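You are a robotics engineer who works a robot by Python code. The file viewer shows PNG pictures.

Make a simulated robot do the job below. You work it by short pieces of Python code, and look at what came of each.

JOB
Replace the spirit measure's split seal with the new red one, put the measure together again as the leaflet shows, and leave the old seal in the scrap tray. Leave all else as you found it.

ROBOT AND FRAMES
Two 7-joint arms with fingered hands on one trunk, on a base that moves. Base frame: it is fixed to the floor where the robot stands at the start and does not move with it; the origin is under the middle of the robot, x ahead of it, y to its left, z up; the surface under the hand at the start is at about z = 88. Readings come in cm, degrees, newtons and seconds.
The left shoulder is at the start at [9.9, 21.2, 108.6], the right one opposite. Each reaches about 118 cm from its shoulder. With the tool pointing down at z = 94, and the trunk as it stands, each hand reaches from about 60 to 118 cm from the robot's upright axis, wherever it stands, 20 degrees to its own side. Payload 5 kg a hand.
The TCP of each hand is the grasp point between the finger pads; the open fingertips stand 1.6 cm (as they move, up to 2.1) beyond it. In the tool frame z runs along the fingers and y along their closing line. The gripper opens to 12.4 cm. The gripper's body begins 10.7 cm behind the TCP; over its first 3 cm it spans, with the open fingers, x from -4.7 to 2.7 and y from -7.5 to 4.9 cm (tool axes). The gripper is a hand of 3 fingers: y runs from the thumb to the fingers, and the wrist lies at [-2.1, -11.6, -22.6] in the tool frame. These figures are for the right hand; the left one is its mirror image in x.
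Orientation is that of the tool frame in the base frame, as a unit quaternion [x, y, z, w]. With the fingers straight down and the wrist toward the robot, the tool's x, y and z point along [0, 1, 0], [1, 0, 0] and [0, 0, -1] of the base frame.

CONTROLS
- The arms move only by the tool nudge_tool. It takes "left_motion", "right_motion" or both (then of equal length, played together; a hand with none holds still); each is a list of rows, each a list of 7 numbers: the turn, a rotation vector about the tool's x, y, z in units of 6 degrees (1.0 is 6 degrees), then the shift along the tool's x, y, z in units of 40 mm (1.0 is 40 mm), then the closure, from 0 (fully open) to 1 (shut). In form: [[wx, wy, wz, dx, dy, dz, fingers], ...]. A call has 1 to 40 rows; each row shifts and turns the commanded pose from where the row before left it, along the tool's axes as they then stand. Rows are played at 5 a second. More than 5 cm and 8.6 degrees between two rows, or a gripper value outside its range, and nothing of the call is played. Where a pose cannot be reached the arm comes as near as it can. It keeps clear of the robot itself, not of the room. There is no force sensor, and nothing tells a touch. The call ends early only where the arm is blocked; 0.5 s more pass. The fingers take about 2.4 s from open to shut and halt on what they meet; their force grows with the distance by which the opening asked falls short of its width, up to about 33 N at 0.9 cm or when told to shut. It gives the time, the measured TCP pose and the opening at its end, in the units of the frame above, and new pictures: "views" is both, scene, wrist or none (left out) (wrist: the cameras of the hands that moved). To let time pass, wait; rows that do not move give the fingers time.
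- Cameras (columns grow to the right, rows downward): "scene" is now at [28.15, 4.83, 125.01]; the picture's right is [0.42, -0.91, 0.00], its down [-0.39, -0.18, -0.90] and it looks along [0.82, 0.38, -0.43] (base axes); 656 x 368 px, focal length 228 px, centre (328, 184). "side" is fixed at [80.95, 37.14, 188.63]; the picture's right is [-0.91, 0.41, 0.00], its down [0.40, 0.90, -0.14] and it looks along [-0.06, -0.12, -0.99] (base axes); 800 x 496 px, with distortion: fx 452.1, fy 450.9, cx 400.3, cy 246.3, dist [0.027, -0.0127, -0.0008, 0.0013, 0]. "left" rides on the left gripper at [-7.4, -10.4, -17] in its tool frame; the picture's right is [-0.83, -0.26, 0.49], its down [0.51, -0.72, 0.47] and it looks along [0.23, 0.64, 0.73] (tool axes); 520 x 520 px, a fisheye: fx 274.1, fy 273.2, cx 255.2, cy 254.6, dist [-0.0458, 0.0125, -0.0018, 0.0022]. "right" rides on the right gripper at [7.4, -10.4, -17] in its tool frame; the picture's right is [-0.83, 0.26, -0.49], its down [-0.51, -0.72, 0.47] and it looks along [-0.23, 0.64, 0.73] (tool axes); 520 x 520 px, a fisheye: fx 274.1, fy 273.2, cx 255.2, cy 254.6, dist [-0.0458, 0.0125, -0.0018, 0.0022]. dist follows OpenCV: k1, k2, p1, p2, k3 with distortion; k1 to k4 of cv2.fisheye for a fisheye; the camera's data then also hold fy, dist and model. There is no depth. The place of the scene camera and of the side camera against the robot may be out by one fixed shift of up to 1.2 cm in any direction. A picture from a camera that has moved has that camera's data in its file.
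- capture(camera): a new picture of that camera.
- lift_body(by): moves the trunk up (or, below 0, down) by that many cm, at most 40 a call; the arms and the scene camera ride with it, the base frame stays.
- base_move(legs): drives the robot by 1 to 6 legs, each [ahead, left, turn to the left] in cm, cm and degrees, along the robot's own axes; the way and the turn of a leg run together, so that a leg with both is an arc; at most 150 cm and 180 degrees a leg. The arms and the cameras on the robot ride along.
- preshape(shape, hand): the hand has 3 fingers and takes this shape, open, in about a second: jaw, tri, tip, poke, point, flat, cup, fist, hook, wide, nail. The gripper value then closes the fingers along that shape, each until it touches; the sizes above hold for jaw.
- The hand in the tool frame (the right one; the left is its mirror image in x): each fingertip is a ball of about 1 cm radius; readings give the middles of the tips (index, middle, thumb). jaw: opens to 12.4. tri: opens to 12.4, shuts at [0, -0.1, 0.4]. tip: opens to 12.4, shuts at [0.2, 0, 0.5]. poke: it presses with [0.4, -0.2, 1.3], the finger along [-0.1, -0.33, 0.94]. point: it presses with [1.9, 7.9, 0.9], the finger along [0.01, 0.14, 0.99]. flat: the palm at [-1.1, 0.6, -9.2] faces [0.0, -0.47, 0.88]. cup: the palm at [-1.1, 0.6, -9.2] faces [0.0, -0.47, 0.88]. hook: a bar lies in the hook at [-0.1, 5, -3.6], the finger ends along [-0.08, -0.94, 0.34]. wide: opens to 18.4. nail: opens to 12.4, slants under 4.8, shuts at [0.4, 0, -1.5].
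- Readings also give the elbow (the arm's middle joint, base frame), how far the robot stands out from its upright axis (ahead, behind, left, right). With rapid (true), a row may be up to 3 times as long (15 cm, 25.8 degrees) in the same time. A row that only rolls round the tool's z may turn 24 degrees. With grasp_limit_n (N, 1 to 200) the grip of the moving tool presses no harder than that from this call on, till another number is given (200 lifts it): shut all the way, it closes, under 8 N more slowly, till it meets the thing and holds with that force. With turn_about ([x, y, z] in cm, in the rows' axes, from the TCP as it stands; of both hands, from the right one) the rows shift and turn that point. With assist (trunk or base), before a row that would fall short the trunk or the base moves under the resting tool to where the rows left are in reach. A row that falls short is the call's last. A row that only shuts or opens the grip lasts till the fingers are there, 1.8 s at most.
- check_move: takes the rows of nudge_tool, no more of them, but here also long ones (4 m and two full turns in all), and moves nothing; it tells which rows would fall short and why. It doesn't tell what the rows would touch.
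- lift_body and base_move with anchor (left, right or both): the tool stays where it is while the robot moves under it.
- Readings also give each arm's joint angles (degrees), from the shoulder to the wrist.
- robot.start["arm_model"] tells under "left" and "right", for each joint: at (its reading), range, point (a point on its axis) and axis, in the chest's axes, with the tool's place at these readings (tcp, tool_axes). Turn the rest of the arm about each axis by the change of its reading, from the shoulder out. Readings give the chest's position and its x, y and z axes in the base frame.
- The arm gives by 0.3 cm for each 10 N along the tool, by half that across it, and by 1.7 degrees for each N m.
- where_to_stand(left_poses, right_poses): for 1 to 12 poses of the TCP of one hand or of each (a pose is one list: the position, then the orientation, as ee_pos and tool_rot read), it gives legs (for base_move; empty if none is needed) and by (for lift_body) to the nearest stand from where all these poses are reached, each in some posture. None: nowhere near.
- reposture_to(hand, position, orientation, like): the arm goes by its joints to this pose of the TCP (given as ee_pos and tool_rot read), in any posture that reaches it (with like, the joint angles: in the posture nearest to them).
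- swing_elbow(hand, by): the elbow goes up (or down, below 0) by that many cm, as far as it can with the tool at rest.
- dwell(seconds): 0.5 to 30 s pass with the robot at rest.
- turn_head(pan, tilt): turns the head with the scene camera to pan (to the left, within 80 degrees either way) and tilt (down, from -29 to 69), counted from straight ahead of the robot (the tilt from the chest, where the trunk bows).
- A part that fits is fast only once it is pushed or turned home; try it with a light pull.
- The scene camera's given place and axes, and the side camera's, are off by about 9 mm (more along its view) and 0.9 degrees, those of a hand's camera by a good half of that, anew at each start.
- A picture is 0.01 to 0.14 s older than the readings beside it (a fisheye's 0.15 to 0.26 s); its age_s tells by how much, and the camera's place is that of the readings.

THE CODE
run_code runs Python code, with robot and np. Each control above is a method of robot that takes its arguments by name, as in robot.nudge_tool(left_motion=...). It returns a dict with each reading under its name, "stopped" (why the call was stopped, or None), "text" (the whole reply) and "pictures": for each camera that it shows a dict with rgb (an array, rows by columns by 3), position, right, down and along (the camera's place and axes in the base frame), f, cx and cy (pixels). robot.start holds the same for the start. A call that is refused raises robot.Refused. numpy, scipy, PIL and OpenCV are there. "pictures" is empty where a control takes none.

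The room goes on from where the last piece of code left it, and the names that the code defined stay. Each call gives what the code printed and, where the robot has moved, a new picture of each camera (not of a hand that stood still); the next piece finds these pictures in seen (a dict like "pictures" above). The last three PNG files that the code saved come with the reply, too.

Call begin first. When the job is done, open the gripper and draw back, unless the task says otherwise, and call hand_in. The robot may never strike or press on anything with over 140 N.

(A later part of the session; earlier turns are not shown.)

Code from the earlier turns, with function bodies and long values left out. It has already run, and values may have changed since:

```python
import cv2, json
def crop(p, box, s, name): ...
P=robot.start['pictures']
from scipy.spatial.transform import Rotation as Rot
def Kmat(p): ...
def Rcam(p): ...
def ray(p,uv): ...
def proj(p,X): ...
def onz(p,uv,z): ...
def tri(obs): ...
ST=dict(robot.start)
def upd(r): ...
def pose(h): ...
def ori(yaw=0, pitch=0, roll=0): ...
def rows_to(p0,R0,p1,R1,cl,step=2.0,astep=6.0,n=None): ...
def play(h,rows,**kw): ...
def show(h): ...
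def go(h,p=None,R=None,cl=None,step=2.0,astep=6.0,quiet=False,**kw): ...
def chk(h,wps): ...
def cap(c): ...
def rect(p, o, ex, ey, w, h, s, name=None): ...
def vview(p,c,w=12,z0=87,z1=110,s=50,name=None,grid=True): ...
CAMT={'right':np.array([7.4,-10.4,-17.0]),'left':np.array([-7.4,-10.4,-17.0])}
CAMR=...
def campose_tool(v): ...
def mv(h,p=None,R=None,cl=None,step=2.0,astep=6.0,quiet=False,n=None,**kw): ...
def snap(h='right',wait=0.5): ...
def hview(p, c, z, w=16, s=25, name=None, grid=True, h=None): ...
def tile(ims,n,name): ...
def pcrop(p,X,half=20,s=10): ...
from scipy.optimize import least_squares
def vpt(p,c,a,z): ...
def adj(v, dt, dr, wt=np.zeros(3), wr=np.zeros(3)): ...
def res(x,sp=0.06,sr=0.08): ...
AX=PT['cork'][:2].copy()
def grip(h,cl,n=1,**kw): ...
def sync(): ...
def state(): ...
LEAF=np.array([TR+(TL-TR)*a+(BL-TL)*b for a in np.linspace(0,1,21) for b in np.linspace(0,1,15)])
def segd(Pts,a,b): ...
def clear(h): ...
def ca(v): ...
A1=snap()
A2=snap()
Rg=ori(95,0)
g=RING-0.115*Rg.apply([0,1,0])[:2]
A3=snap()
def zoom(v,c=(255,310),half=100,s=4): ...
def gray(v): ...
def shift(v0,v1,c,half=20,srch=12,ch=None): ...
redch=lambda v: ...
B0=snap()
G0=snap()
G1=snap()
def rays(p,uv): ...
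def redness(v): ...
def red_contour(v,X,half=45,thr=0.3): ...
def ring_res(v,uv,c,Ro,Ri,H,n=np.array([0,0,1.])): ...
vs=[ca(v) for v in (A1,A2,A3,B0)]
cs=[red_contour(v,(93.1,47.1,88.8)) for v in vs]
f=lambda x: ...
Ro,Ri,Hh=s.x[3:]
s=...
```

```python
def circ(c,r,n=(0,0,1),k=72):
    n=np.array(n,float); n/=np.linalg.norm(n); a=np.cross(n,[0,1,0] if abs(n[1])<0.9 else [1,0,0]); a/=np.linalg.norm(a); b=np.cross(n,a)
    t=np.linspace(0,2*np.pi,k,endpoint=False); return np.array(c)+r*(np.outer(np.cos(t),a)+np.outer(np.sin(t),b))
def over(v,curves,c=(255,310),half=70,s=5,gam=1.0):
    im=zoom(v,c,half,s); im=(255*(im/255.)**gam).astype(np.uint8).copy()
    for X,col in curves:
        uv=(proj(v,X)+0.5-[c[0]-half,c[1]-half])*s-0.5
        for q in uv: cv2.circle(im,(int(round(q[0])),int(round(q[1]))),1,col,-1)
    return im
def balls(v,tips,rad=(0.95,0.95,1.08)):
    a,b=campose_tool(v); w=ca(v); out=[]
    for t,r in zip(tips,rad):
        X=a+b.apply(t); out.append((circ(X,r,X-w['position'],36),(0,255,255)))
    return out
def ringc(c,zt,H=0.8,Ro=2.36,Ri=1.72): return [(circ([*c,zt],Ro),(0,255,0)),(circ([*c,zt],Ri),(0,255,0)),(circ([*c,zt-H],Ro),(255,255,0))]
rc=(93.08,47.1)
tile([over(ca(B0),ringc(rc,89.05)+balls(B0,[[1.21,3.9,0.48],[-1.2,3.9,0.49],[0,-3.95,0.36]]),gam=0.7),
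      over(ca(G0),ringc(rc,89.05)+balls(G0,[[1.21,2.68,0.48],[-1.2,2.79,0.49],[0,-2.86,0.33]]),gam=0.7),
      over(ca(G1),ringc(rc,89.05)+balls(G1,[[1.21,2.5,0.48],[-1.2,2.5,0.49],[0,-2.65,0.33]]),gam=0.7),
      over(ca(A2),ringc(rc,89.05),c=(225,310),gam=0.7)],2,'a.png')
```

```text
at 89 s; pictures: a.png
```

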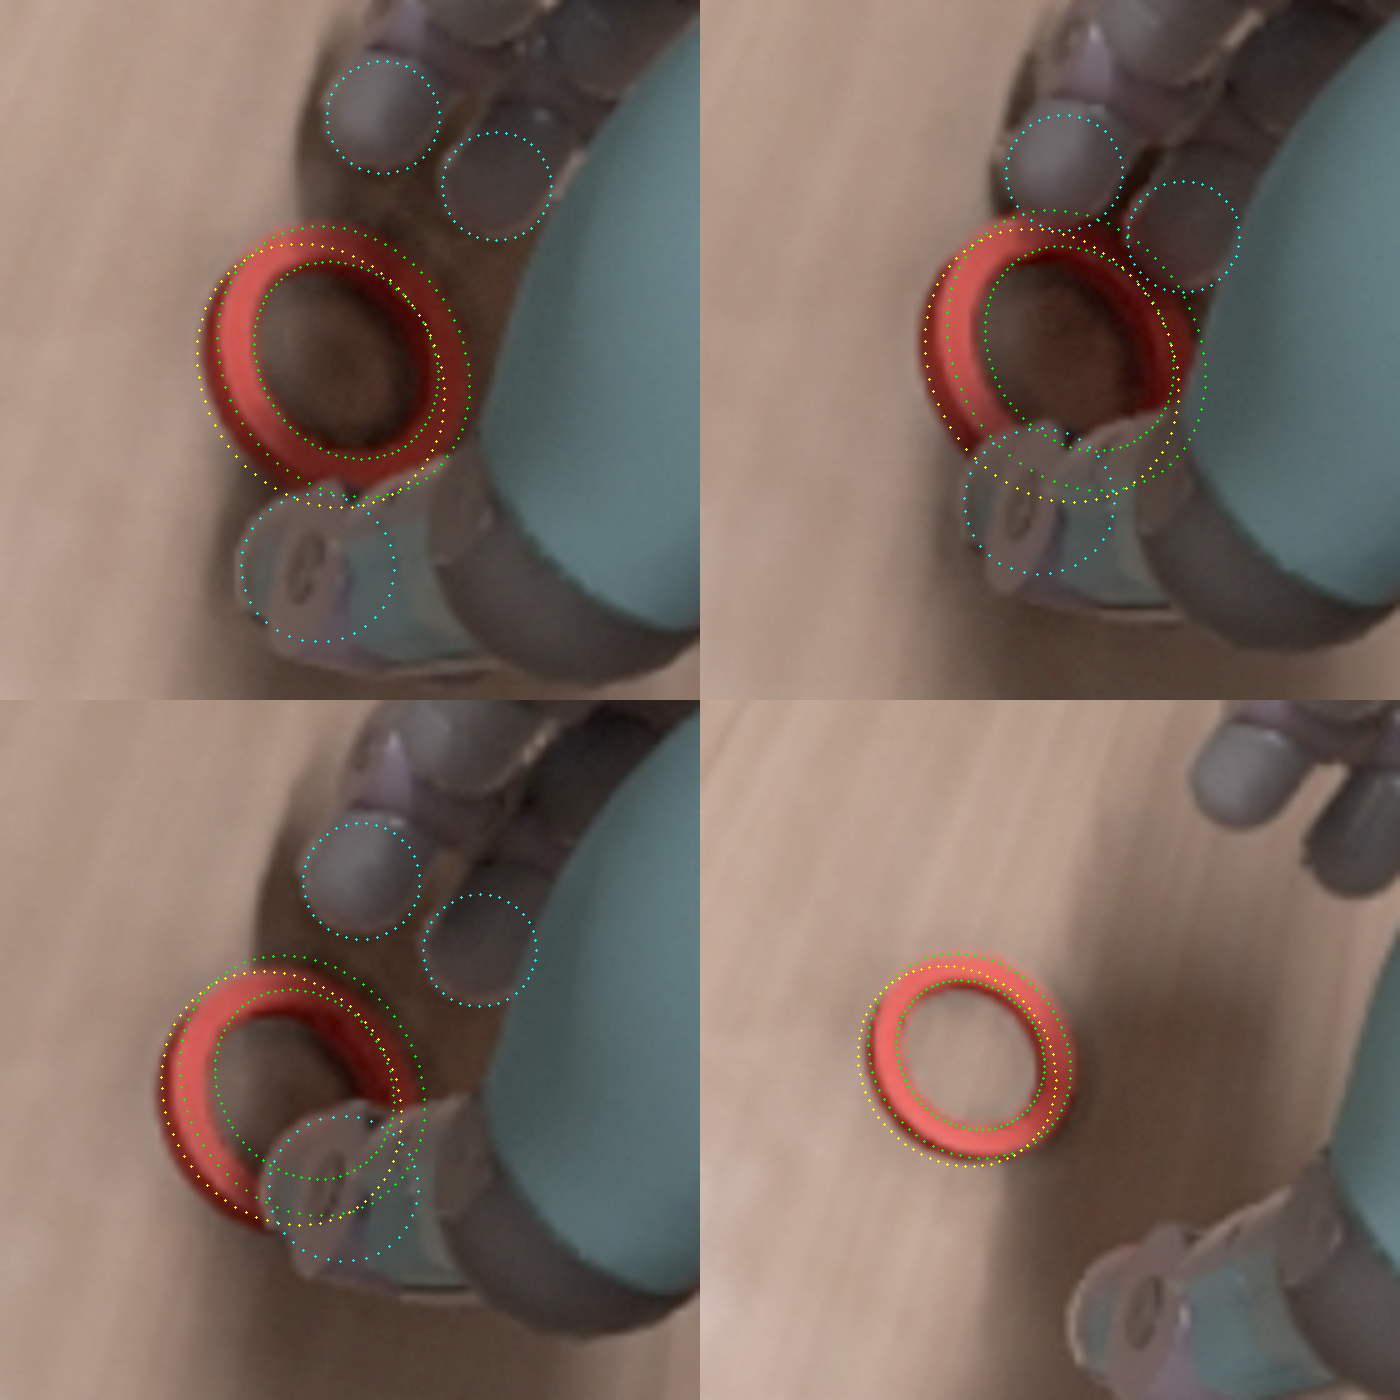

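```python
grip('right',0.5,2)
g=np.array([93.1,46.95])
mv('right',(*g,90.2),Rg,step=0.7,quiet=True)
B0=snap()
for z in (89.8,89.5,89.3,89.1,88.9):
    mv('right',(*g,z),Rg,quiet=True); v=snap()
    print(z,'read',v['tp'],'cam %.2f'%campose_tool(v)[0][2],'ang',(v['tR']*Rg.inv()).as_rotvec(degrees=True),'ring',shift(B0,v,(240,305),(12,25),ch=redch),'idx',shift(B0,v,(268,250),10,5)[:2],'th',shift(B0,v,(246,360),12,5)[:2],np.array(ST['right_fingertips'])[:,2])
    if v['tp'][2]-z>0.35: break
```

```text
cl 0.5 w 5.96 [[1.22, 3.97, 0.51], [-1.26, 4.09, 0.48], [-0.01, -4.18, 0.44]]
89.8 read [92.93 46.77 89.92] cam 89.98 ang [-0.35  0.1  -0.07] ring [ 3.38 -0.86  0.99] idx [-0.14  0.02] th [ 0.04 -0.04] [0.51 0.48 0.44]
89.5 read [92.92 46.89 89.58] cam 89.66 ang [-0.23  0.1   0.04] ring [ 3.27 -2.21  0.99] idx [ 0.   -0.05] th [ 0.06 -0.04] [0.51 0.5  0.44]
89.3 read [92.86 46.75 89.57] cam 89.66 ang [-0.11 -0.   -0.07] ring [ 4.58 -2.97  0.99] idx [ 0.01 -0.05] th [0.05 0.73] [0.52 0.49 0.23]
89.1 read [92.91 46.77 89.61] cam 89.64 ang [0.23 0.01 0.16] ring [ 5.11 -2.82  0.99] idx [-0.83 -0.63] th [0.26 0.75] [0.48 0.49 0.23]
at 96 s; pictures: scene, right, side
```

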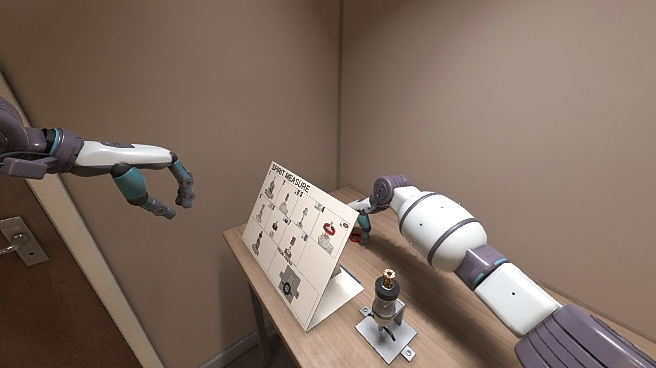

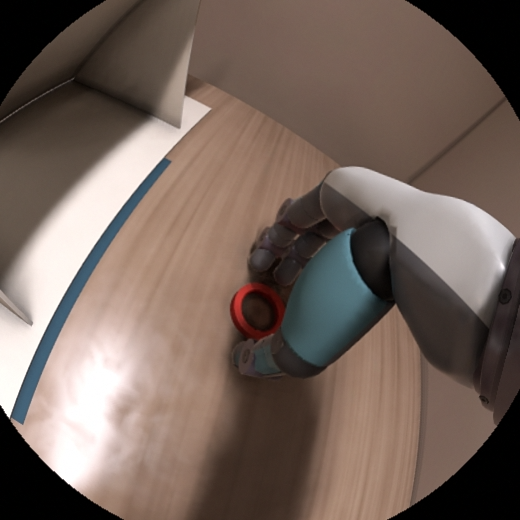

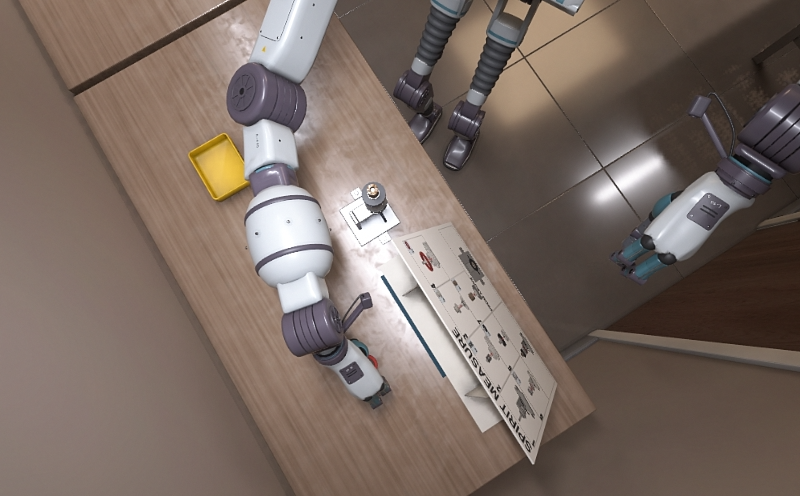

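```python
mv('right',(*g,89.42),Rg)
grip('right',0.58,2,grasp_limit_n=5)
grip('right',0.68,1); grip('right',0.68,3)
G0=snap(); print(G0['tp'],campose_tool(G0)[0],ST['right_gripper_width'],ST['right_fingertips'])
tile([over(ca(G0),ringc((93.08,47.0),88.9)+balls(G0,ST['right_fingertips']),gam=0.7)],1,'a.png')
```

```text
r cmd [93.1  46.95 89.42] err [-0.15 -0.19  0.2 ] ang [0.   0.   0.16] w 6.21 elb [89.02, -8.07, 107.08] t 96.3
cl 0.58 w 5.16 [[1.18, 3.66, 0.52], [-1.25, 3.51, 0.52], [0.05, -3.3, 0.29]]
cl 0.68 w 4.18 [[1.18, 3.19, 0.57], [-1.19, 3.02, 0.56], [-0.08, -3.43, 0.46]]
cl 0.68 w 3.88 [[1.26, 2.91, 0.5], [-1.18, 2.89, 0.51], [0.02, -3.17, 0.48]]
[92.84 46.74 89.6 ] [93.04 46.76 89.72] 3.88 [[1.26, 2.91, 0.5], [-1.18, 2.89, 0.51], [0.02, -3.17, 0.48]]
at 100 s; pictures: scene, right, side, a.png
```

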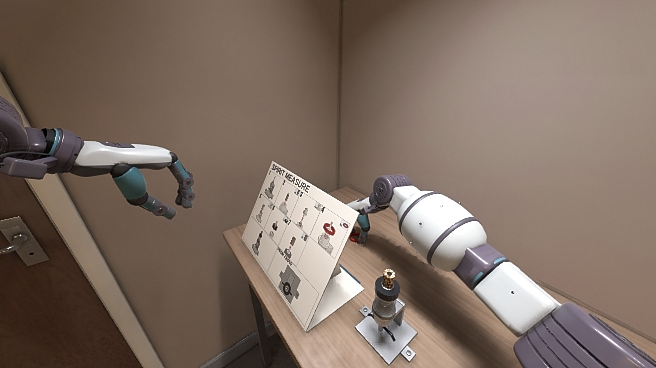

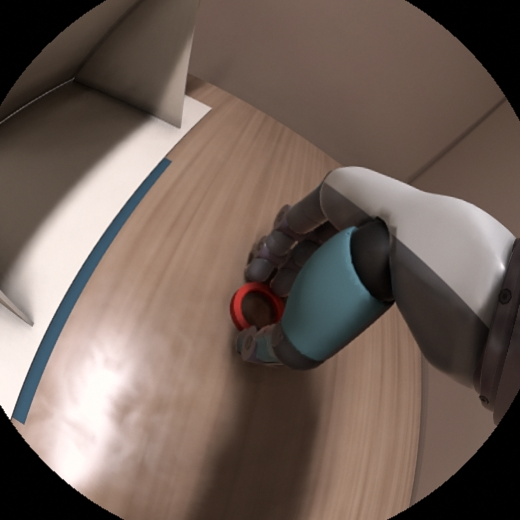

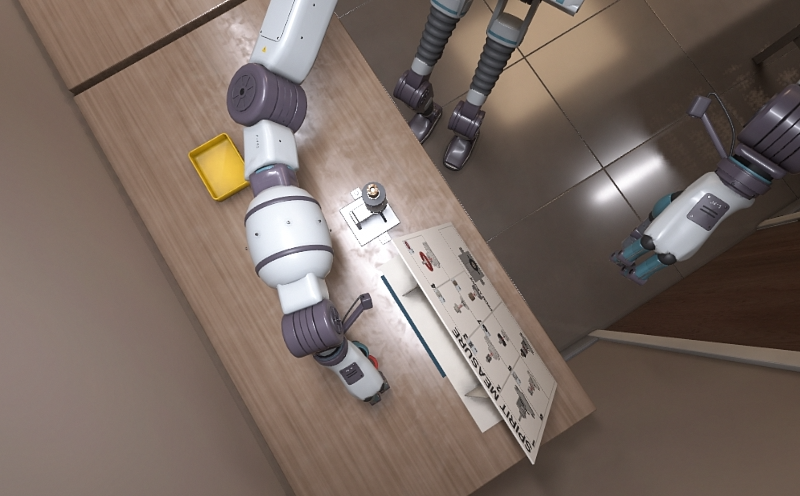

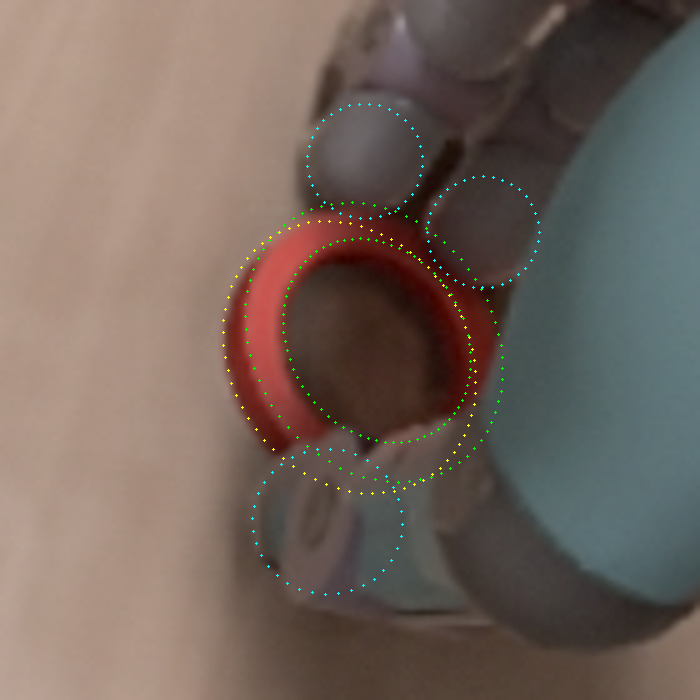

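```python
grip('right',0.74,3,grasp_limit_n=5)
G0=snap(); print(G0['tp'],campose_tool(G0)[0],ST['right_gripper_width'],ST['right_fingertips'])
mv('right',(*g,91),Rg,step=0.4)
G1=snap(); print(ST['right_fingertips'],shift(G0,G1,(250,305),(18,20),ch=redch))
tile([zoom(G0,half=70,s=5),zoom(G1,half=70,s=5)],2,'a.png')
```

```text
cl 0.74 w 3.79 [[1.21, 2.83, 0.39], [-1.28, 2.83, 0.44], [0.02, -3.17, 0.48]]
[92.85 46.72 89.59] [93.04 46.75 89.71] 3.76 [[1.21, 2.83, 0.39], [-1.28, 2.83, 0.44], [0.02, -3.17, 0.48]]
r cmd [93.1  46.95 91.  ] err [-0.18  0.14 -0.03] ang [-0.    0.11  0.04] w 3.75 elb [89.0, -7.86, 107.7] t 102.0
[[1.21, 2.83, 0.39], [-1.28, 2.83, 0.44], [-0.03, -3.01, 0.42]] [-0.23  0.32  0.99]
at 103 s; pictures: scene, right, side, a.png
```

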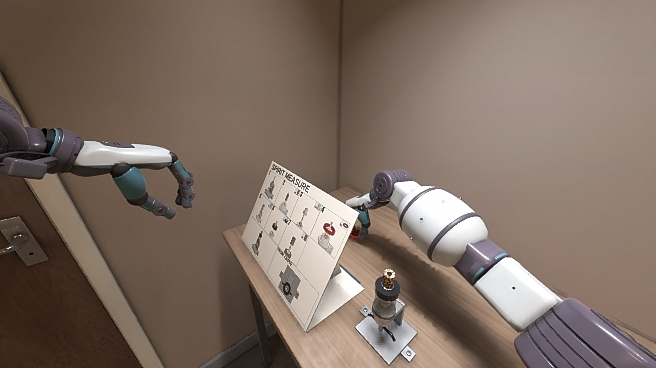

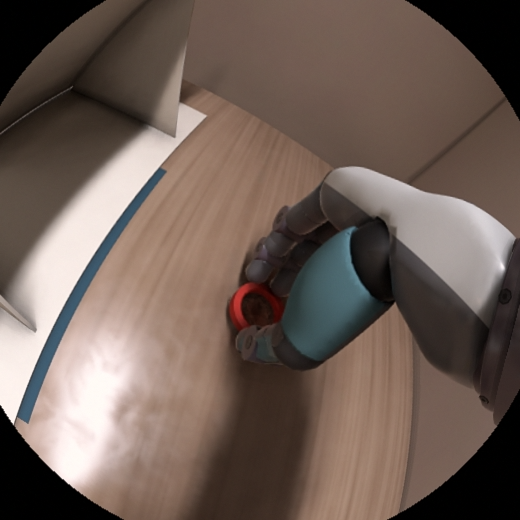

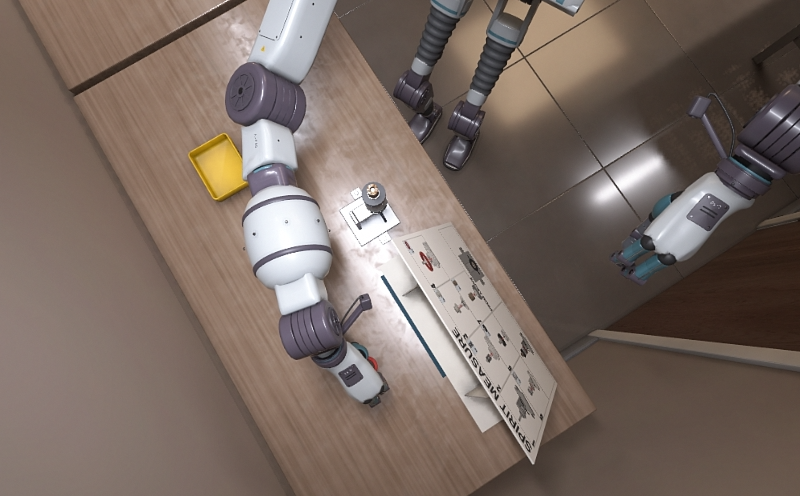

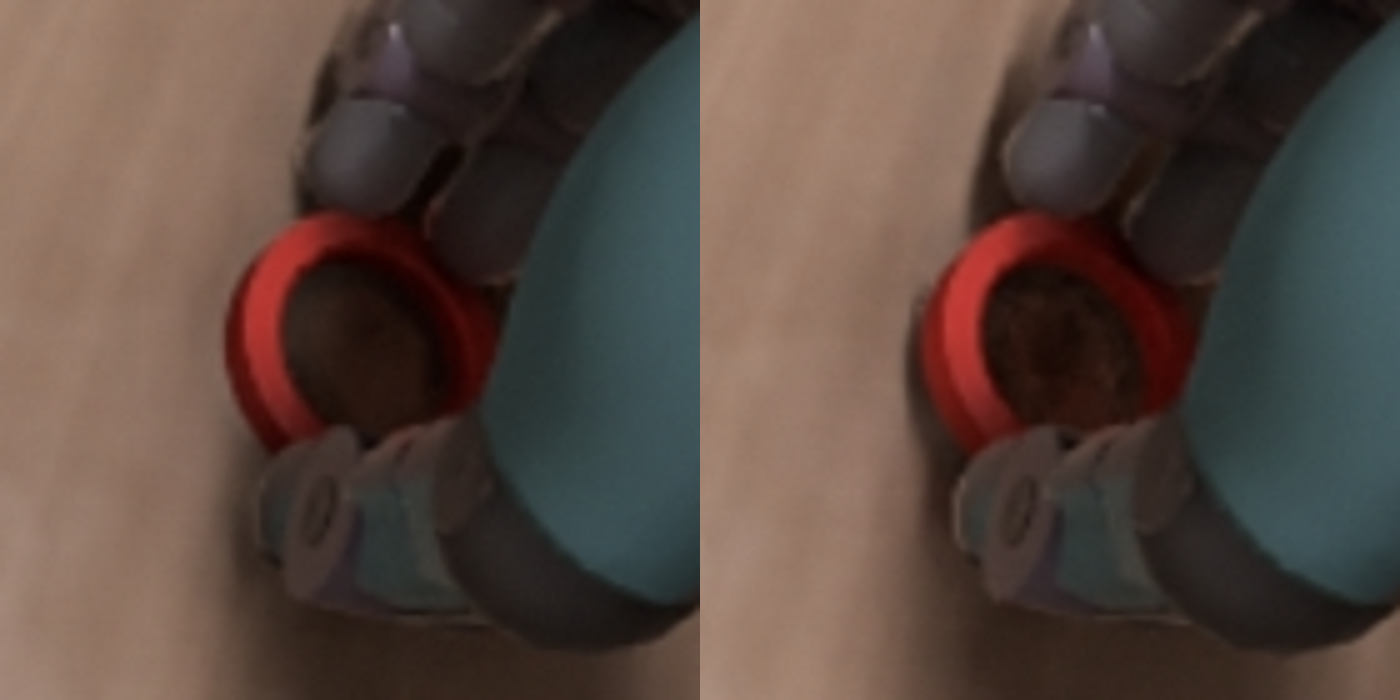

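```python
def slip(v0,v1): return shift(v0,v1,(250,305),(18,20),ch=redch)
ok=True
for p in [(95,36,91),(95,22,91),(94,8,91),(88,-3,91)]:
    mv('right',p,Rg,step=1.5); clear('right'); v=snap(); s_=slip(G1,v); print(s_,ST['right_gripper_width'])
    if np.hypot(*s_[:2])>3: break
tile([zoom(G1,half=70,s=5),zoom(v,half=70,s=5)],2,'a.png')
```

```text
r cmd [95. 36. 91.] err [-0.26 -0.17  0.01] ang [-0.    0.11  0.16] w 3.77 elb [94.39, -18.61, 104.97] t 104.6
{'leaf': {'fore': 14.2, 'hand': 14.9, 'cam': 9.6}, 'meas': {'fore': 10.8, 'hand': 16.1, 'cam': 9.3}} elbow [ 94.39 -18.61 104.97]
[ 0.   -0.09  1.  ] 3.77
r cmd [95. 22. 91.] err [-0.04 -0.06 -0.03] ang [0.   0.   0.04] w 3.77 elb [97.14, -32.49, 103.28] t 107.5
{'leaf': {'fore': 20.1, 'hand': 18.5, 'cam': 17.4}, 'meas': {'fore': 14.7, 'hand': 11.8, 'cam': 7.6}} elbow [ 97.14 -32.49 103.28]
[ 0.04 -0.11  0.99] 3.77
r cmd [94.  8. 91.] err [-0.13  0.01 -0.01] ang [ 0.    0.   -0.07] w 3.66 elb [96.68, -46.8, 104.02] t 110.3
{'leaf': {'fore': 30.0, 'hand': 24.3, 'cam': 29.2}, 'meas': {'fore': 20.6, 'hand': 11.6, 'cam': 16.7}} elbow [ 96.68 -46.8  104.02]
[0.05 0.24 0.98] 3.66
r cmd [88. -3. 91.] err [-0.23 -0.06  0.01] ang [ 0.   -0.11 -0.07] w 3.77 elb [92.99, -58.12, 107.31] t 113.0
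{'leaf': {'fore': 37.6, 'hand': 29.3, 'cam': 38.4}, 'meas': {'fore': 26.2, 'hand': 15.0, 'cam': 25.5}} elbow [ 92.99 -58.12 107.31]
[-1.53  1.22  0.87] 3.77
at 114 s; pictures: scene, right, side, a.png
```

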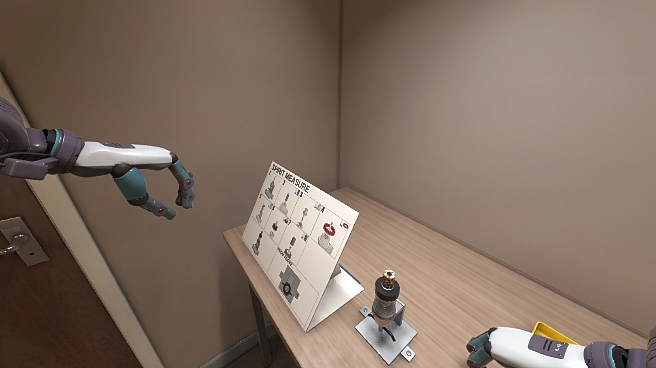

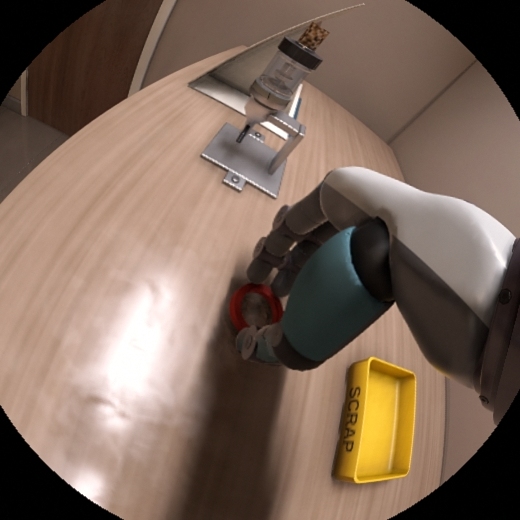

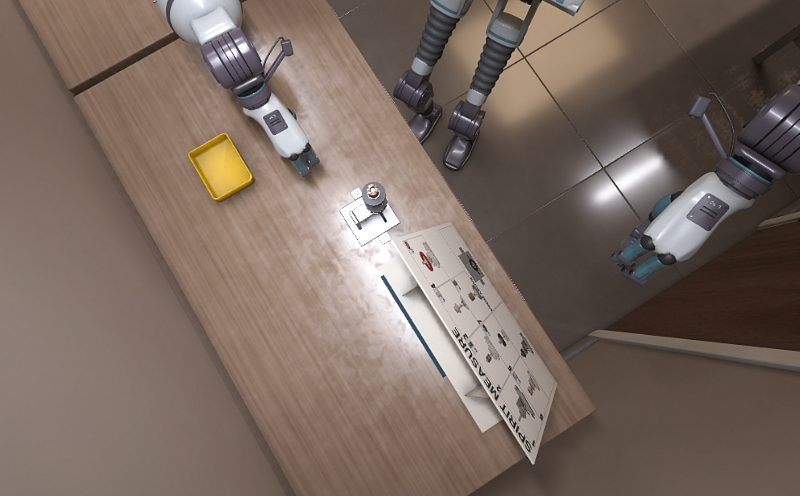

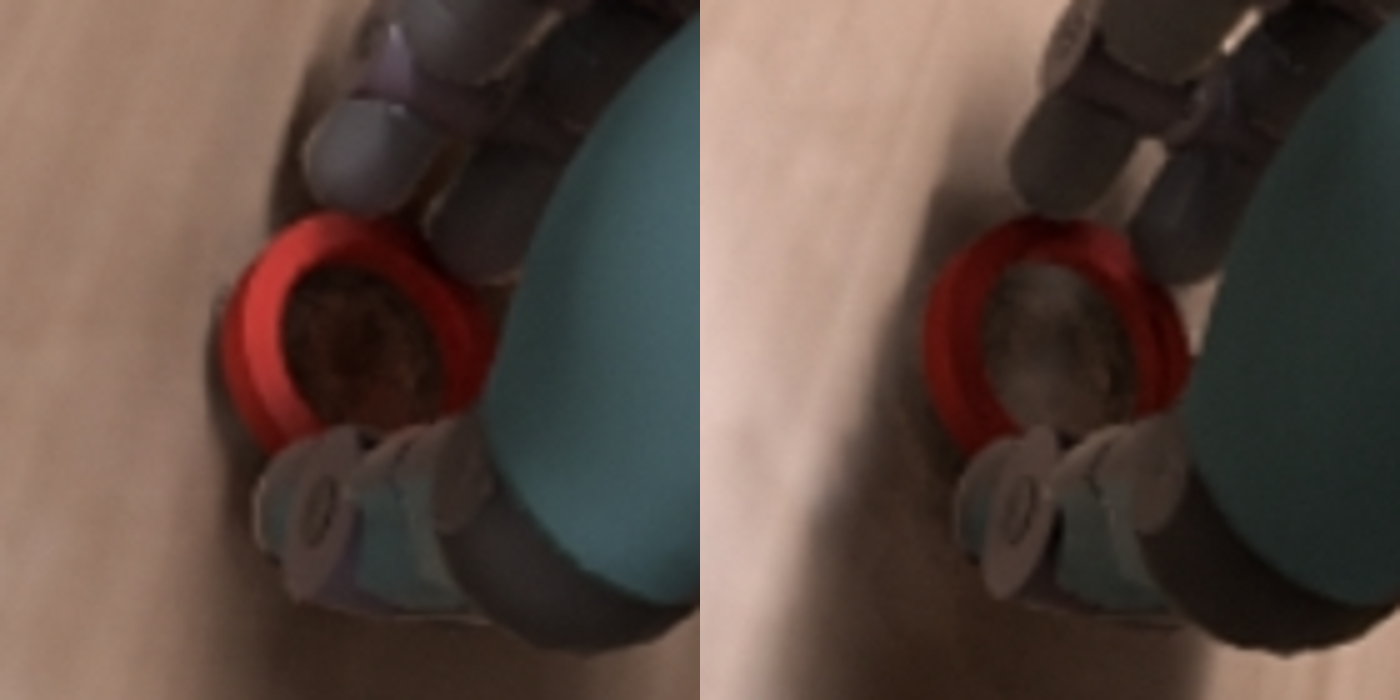

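```python
mv('right',(88,-3,89.62),Rg,step=0.4)
grip('right',0.5,2)
mv('right',(88,-3,97),Rg,step=1.5)
v=snap(); hview(ca(v),(88,-3),88.9,10,50,'a.png')
mv('right',(96,-12,122),ori(90,0)); state()
```

```text
r cmd [88.   -3.   89.62] err [-0.28 -0.04 -0.05] ang [-0.11 -0.   -0.07] w 3.78 elb [92.95, -58.3, 107.08] t 114.6
cl 0.5 w 6.42 [[1.16, 4.31, 0.54], [-1.27, 4.1, 0.44], [-0.05, -4.22, 0.42]]
r cmd [88. -3. 97.] err [-0.14 -0.26  0.  ] ang [-0.11 -0.   -0.07] w 6.23 elb [94.44, -57.52, 108.81] t 118.0
r cmd [ 96. -12. 122.] err [-0.22 -0.29  0.19] ang [0.23 0.11 0.11] w 6.23 elb [95.09, -60.3, 119.44] t 121.6
robot x, y, heading [35.49, -23.32, 35.4]
stands out [62.5, 26.2, 69.3, 74.1]
chest position [39.82, -20.01, 123.9]
trunk travel left (down, up) [-42.5, 13.8]
left_ee_pos [44.49, 44.55, 117.07]
left_elbow [-10.95, 18.34, 141.0]
left_joint angles [81.8, 127.8, -49.9, 135.5, 98.3, -30.8, 17.3]
right_ee_pos [95.78, -12.29, 122.19]
right_elbow [95.09, -60.3, 119.44]
right_joint angles [99.4, 68.2, -37.0, 122.2, 104.2, -86.3, 0.6]
at 122 s; pictures: scene, right, side, a.png
```

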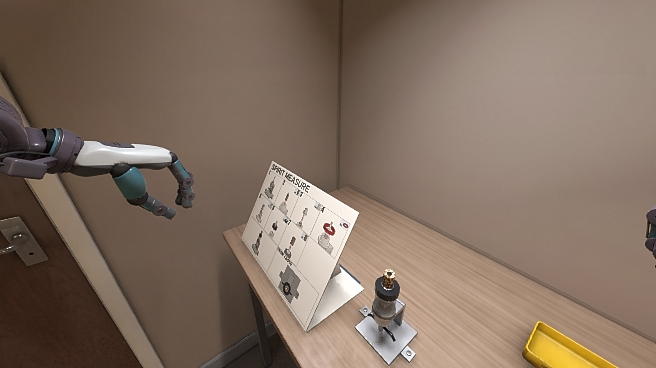

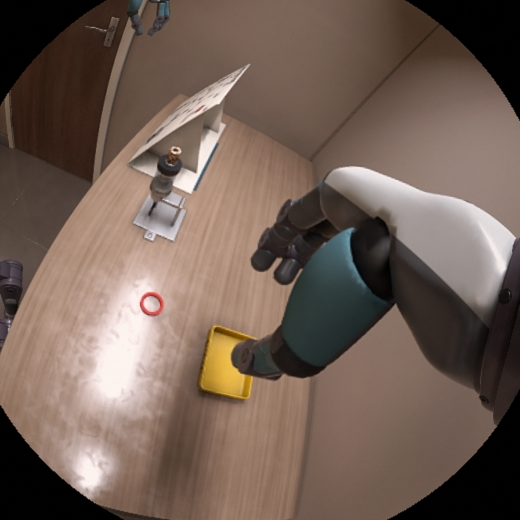

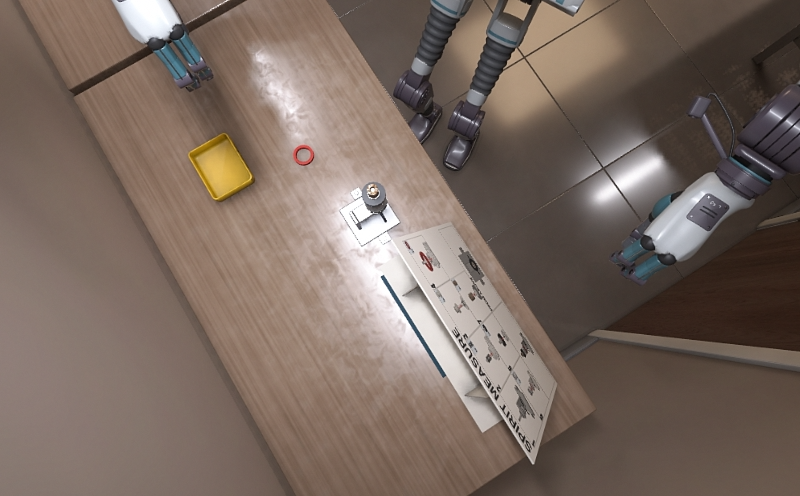

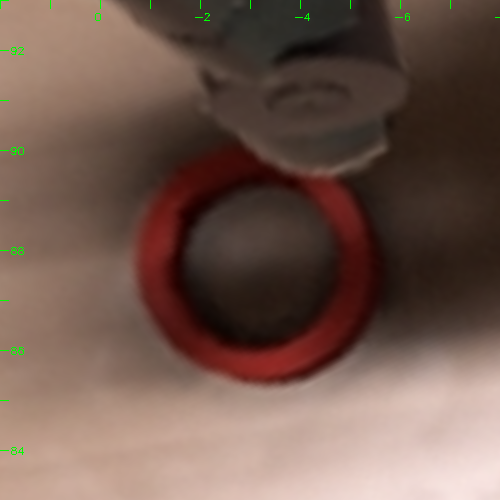

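```python
r=upd(robot.base_move(legs=[[-26.5,18.8,0],[0,0,-30.4],[1,11,0]])); sync(); state()
r=upd(robot.lift_body(by=-8)); sync(); state()
```

```text
robot x, y, heading [3.13, -12.2, 5.5]
stands out [62.5, 26.2, 69.4, 74.0]
chest position [8.39, -11.65, 123.96]
trunk travel left (down, up) [-42.5, 13.9]
left_ee_pos [44.92, 41.8, 117.06]
left_elbow [-16.05, 46.99, 140.83]
left_joint angles [81.8, 127.8, -49.9, 135.5, 98.3, -30.9, 17.3]
right_ee_pos [60.69, -32.99, 121.97]
right_elbow [35.85, -74.24, 119.53]
right_joint angles [99.4, 68.0, -37.1, 122.1, 104.1, -86.4, 0.7]
robot x, y, heading [3.12, -12.2, 5.4]
stands out [62.5, 28.6, 67.9, 72.5]
chest position [9.71, -11.63, 116.38]
trunk travel left (down, up) [-34.5, 21.9]
left_ee_pos [44.95, 41.6, 109.18]
left_elbow [-15.86, 45.4, 135.14]
left_joint angles [84.9, 131.1, -50.5, 136.7, 101.1, -27.5, 14.7]
right_ee_pos [60.55, -33.11, 114.14]
right_elbow [39.61, -71.81, 106.78]
right_joint angles [93.6, 62.2, -22.2, 123.9, 100.9, -94.4, 3.3]
at 129 s; pictures: scene, right, left, side
```

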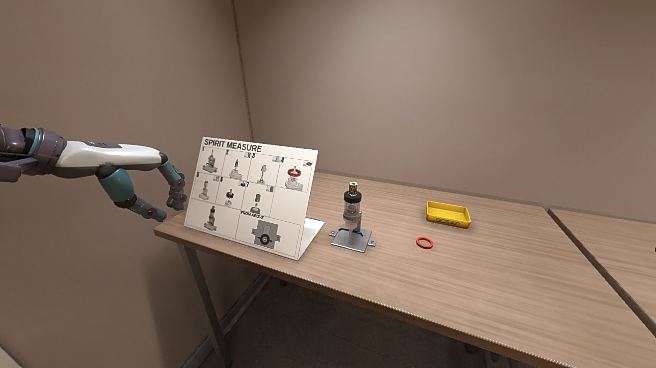

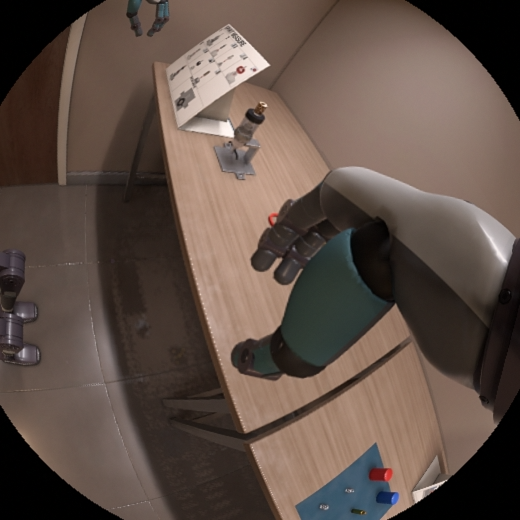

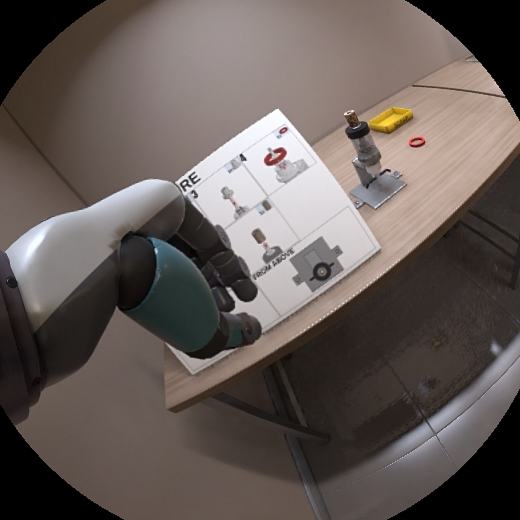

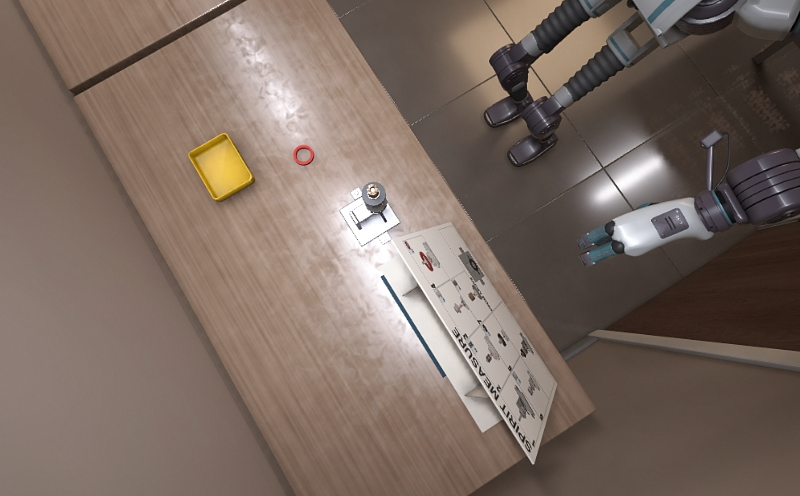

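```python
v=seen['left']; CAMR['left']=pose('left')[1].inv()*Rot.from_matrix(Rcam(v)); print(CAMR['left'].as_rotvec(degrees=True))
def virt(h,p,R):
    q={k:seen[h][k] for k in ('f','fy','cx','cy','dist','model')} if h in seen else {k:P[h][k] for k in ('f','fy','cx','cy','dist','model')}
    q['position']=np.array(p)+R.apply(CAMT[h]); q['right'],q['down'],q['along']=(R*CAMR[h]).as_matrix().T; return q
for p,R in [((63,33,101),ori(25,40)),((64,33,102),ori(30,40)),((66,32,104),ori(25,45)),((66,31,103),ori(30,45)),((64,30,100),ori(20,40))]:
    q=virt('left',p,R); print(p,q['position'],proj(q,[[*AX,96],[*AX,113]]).ravel(),'leaf',round(min(segd(LEAF,np.array(p)+R.apply([0,0,0.5]),np.array(p)+R.apply([0,3,-4]))-2.5,99),1))
    chk('left',[((55,38,106),ori(10,30)),(p,R)])
```

```text
[ -31.65  -49.   -144.01]
(63, 33, 101) [ 49.    18.31 107.34] [454.74 217.75 372.53  69.79] leaf 2.3
left hand would fall short: row 3, 4 (row 3: joint 4 at its end (1 is at the shoulder); short by 1.7 cm and 3.0 degrees; the last pose is in reach with the trunk moved by 5.0 cm; with assist the robot looks for a place from which the rows are in reach)
left fingertips at the last pose, as now bent (base frame): [[64.8, 33.0, 101.5], [63.9, 35.1, 101.5], [62.1, 32.6, 99.6]]
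(64, 33, 102) [ 51.34  17.14 108.34] [471.72 231.02 386.97  67.72] leaf 2.1
left hand would fall short: row 3, 4 (row 3: joint 4 at its end (1 is at the shoulder); short by 1.8 cm and 4.0 degrees; another posture of the arm reaches the last pose; with assist the robot looks for a place from which the rows are in reach)
left fingertips at the last pose, as now bent (base frame): [[65.8, 33.2, 102.5], [64.7, 35.2, 102.5], [63.1, 32.5, 100.6]]
(66, 32, 104) [ 51.57  17.11 108.67] [465.28 262.17 381.23 101.  ] leaf 1.4
every row is in reach
left fingertips at the last pose, as now bent (base frame): [[67.8, 32.0, 104.7], [66.8, 34.1, 104.7], [65.2, 31.7, 102.5]]
(66, 31, 103) [ 52.92  14.9  107.67] [464.   259.22 372.39  89.88] leaf 1.1
left hand would fall short: row 3, 4 (row 3: joint 4 at its end (1 is at the shoulder); short by 3.3 cm and 6.0 degrees; another posture of the arm reaches the last pose; with assist the robot looks for a place from which the rows are in reach)
left fingertips at the last pose, as now bent (base frame): [[67.8, 31.1, 103.7], [66.6, 33.1, 103.7], [65.2, 30.6, 101.5]]
(64, 30, 100) [ 48.78  16.58 106.34] [418.27 224.17 333.91  82.53] leaf 1.5
left hand would fall short: row 3, 4 (row 3: joint 4 at its end (1 is at the shoulder); short by 2.2 cm and 3.0 degrees; the last pose is in reach with the trunk moved by 5.0 cm; with assist the robot looks for a place from which the rows are in reach)
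left fingertips at the last pose, as now bent (base frame): [[65.8, 29.9, 100.5], [65.0, 32.0, 100.5], [63.0, 29.7, 98.6]]
at 129 s; pictures: scene, side
```

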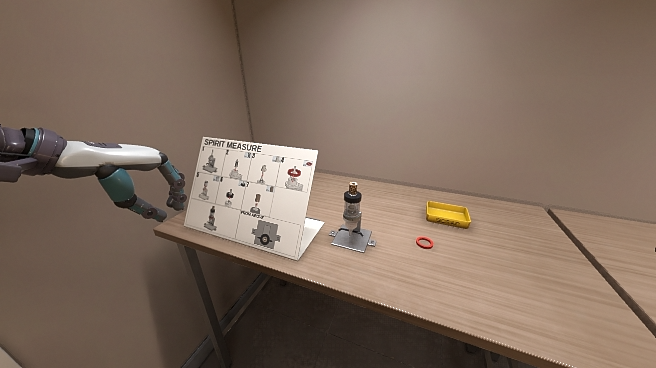

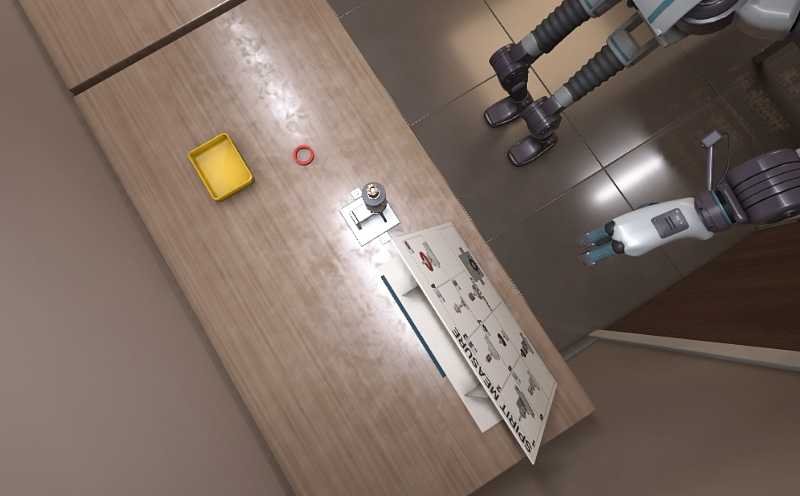

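```python
r=upd(robot.base_move(legs=[[-5,0,0]])); sync()
LP,LR=(63.5,33,102.5),ori(28,42)
r=chk('left',[((54,38,106),ori(10,30)),(LP,LR)])
if r['text'].startswith('every'):
    mv('left',(54,38,106),ori(10,30)); mv('left',(60,33,102.5),LR); clear('left'); mv('left',LP,LR,step=1); clear('left')
    L0=snap('left'); vview(L0,AX,w=12,z0=87,z1=114,s=40,name='a.png')
state()
```

```text
every row is in reach
left fingertips at the last pose, as now bent (base frame): [[65.3, 33.0, 103.2], [64.2, 35.0, 103.3], [62.6, 32.5, 101.2]]
l cmd [ 54.  38. 106.] err [-0.1  -0.06  0.32] ang [ 0.2   0.07 -0.12] w 1.3 elb [-7.72, 54.86, 123.21] t 132.2
l cmd [ 60.   33.  102.5] err [-0.1  -0.13  0.33] ang [-0.14 -0.29 -0.3 ] w 1.3 elb [8.47, 56.82, 111.18] t 133.7
{'leaf': {'fore': 27.6, 'hand': 9.6, 'cam': 23.0}, 'meas': {'fore': 32.4, 'hand': 18.8, 'cam': 25.9}} elbow [  8.47  56.82 111.18]
l cmd [ 63.5  33.  102.5] err [ 0.17 -0.12 -0.04] ang [ 0.07 -0.24 -0.39] w 1.3 elb [11.57, 55.78, 109.36] t 135.7
{'leaf': {'fore': 24.2, 'hand': 6.2, 'cam': 19.8}, 'meas': {'fore': 28.7, 'hand': 15.8, 'cam': 22.2}} elbow [ 11.57  55.78 109.36]
robot x, y, heading [-2.7, -12.98, 5.7]
stands out [73.2, 28.5, 75.8, 72.5]
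chest position [4.65, -12.02, 116.41]
trunk travel left (down, up) [-34.6, 21.8]
left_ee_pos [63.66, 32.91, 102.5]
left_elbow [11.29, 56.14, 109.54]
left_joint angles [88.8, 78.3, -59.6, 137.3, 4.8, -80.0, 85.4]
right_ee_pos [55.54, -33.51, 114.1]
right_elbow [34.27, -72.2, 106.63]
right_joint angles [93.6, 62.2, -22.2, 123.9, 100.9, -94.3, 3.2]
at 136 s; pictures: scene, right, left, side, a.png
```

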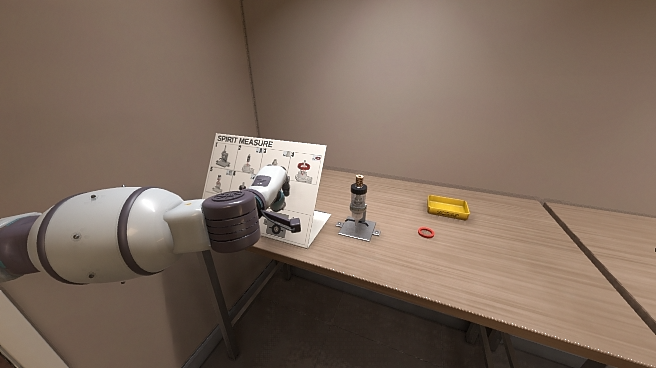

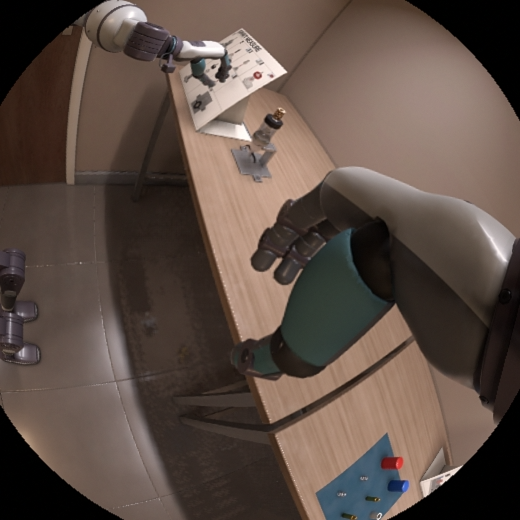

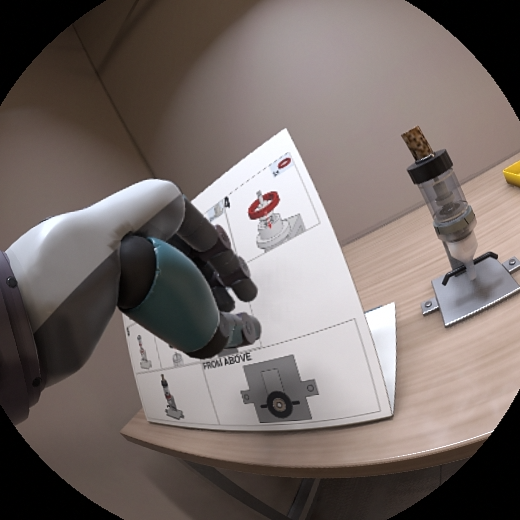

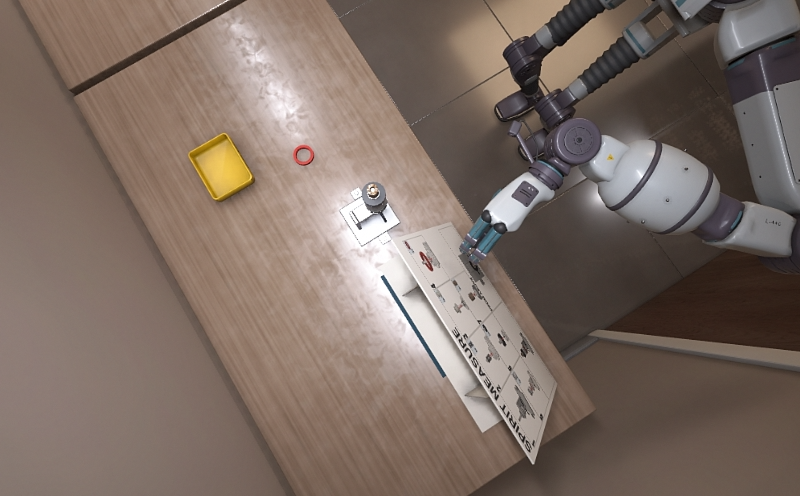

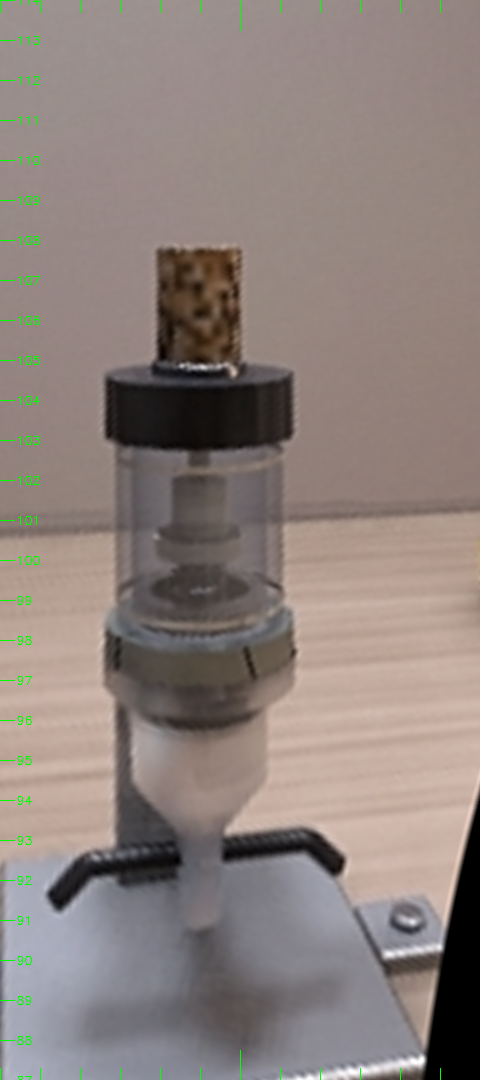

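```python
Rw=ori(85,0)
mv('right',(72,-12,114),Rw,cl=0.62)
mv('right',(82,7,106),Rw); clear('right')
C1=snap()
mv('right',(80,8,112),Rw); mv('right',(77.2,14,111.5),Rw); clear('right')
C2=snap(); L1=snap('left',0)
tile([hview(ca(v),(79.5,16.5),88.6,16,25) for v in (C1,C2)]+[hview(ca(v),(77.2,16.1),107.67,4,100) for v in (C1,C2)],4,'a.png')
print(shift(L0,L1,(455,225),25),L1['position']-L0['position'])
```

```text
r cmd [ 72. -12. 114.] err [-0.12 -0.09  0.35] ang [-0.24 -0.22 -0.16] w 4.71 elb [52.57, -49.97, 107.66] t 139.5
r cmd [ 82.   7. 106.] err [-0.14 -0.06  0.23] ang [-0.24 -0.22 -0.04] w 4.71 elb [55.79, -33.16, 108.52] t 142.4
{'leaf': {'fore': 29.3, 'hand': 15.7, 'cam': 28.5}, 'meas': {'fore': 22.8, 'hand': 4.6, 'cam': 20.2}} elbow [ 55.79 -33.16 108.52]
r cmd [ 80.   8. 112.] err [-0.23  0.16  0.19] ang [-0.12 -0.22 -0.04] w 4.71 elb [56.05, -32.05, 111.65] t 144.5
r cmd [ 77.2  14.  111.5] err [-0.11 -0.11  0.2 ] ang [-0.12 -0.22 -0.04] w 4.71 elb [56.08, -29.01, 111.72] t 146.3
{'leaf': {'fore': 25.9, 'hand': 8.7, 'cam': 25.6}, 'meas': {'fore': 21.8, 'hand': 4.0, 'cam': 21.2}} elbow [ 56.08 -29.01 111.72]
[0.03 0.07 0.97] [-0.02 -0.03  0.03]
at 147 s; pictures: scene, right, side, a.png
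```

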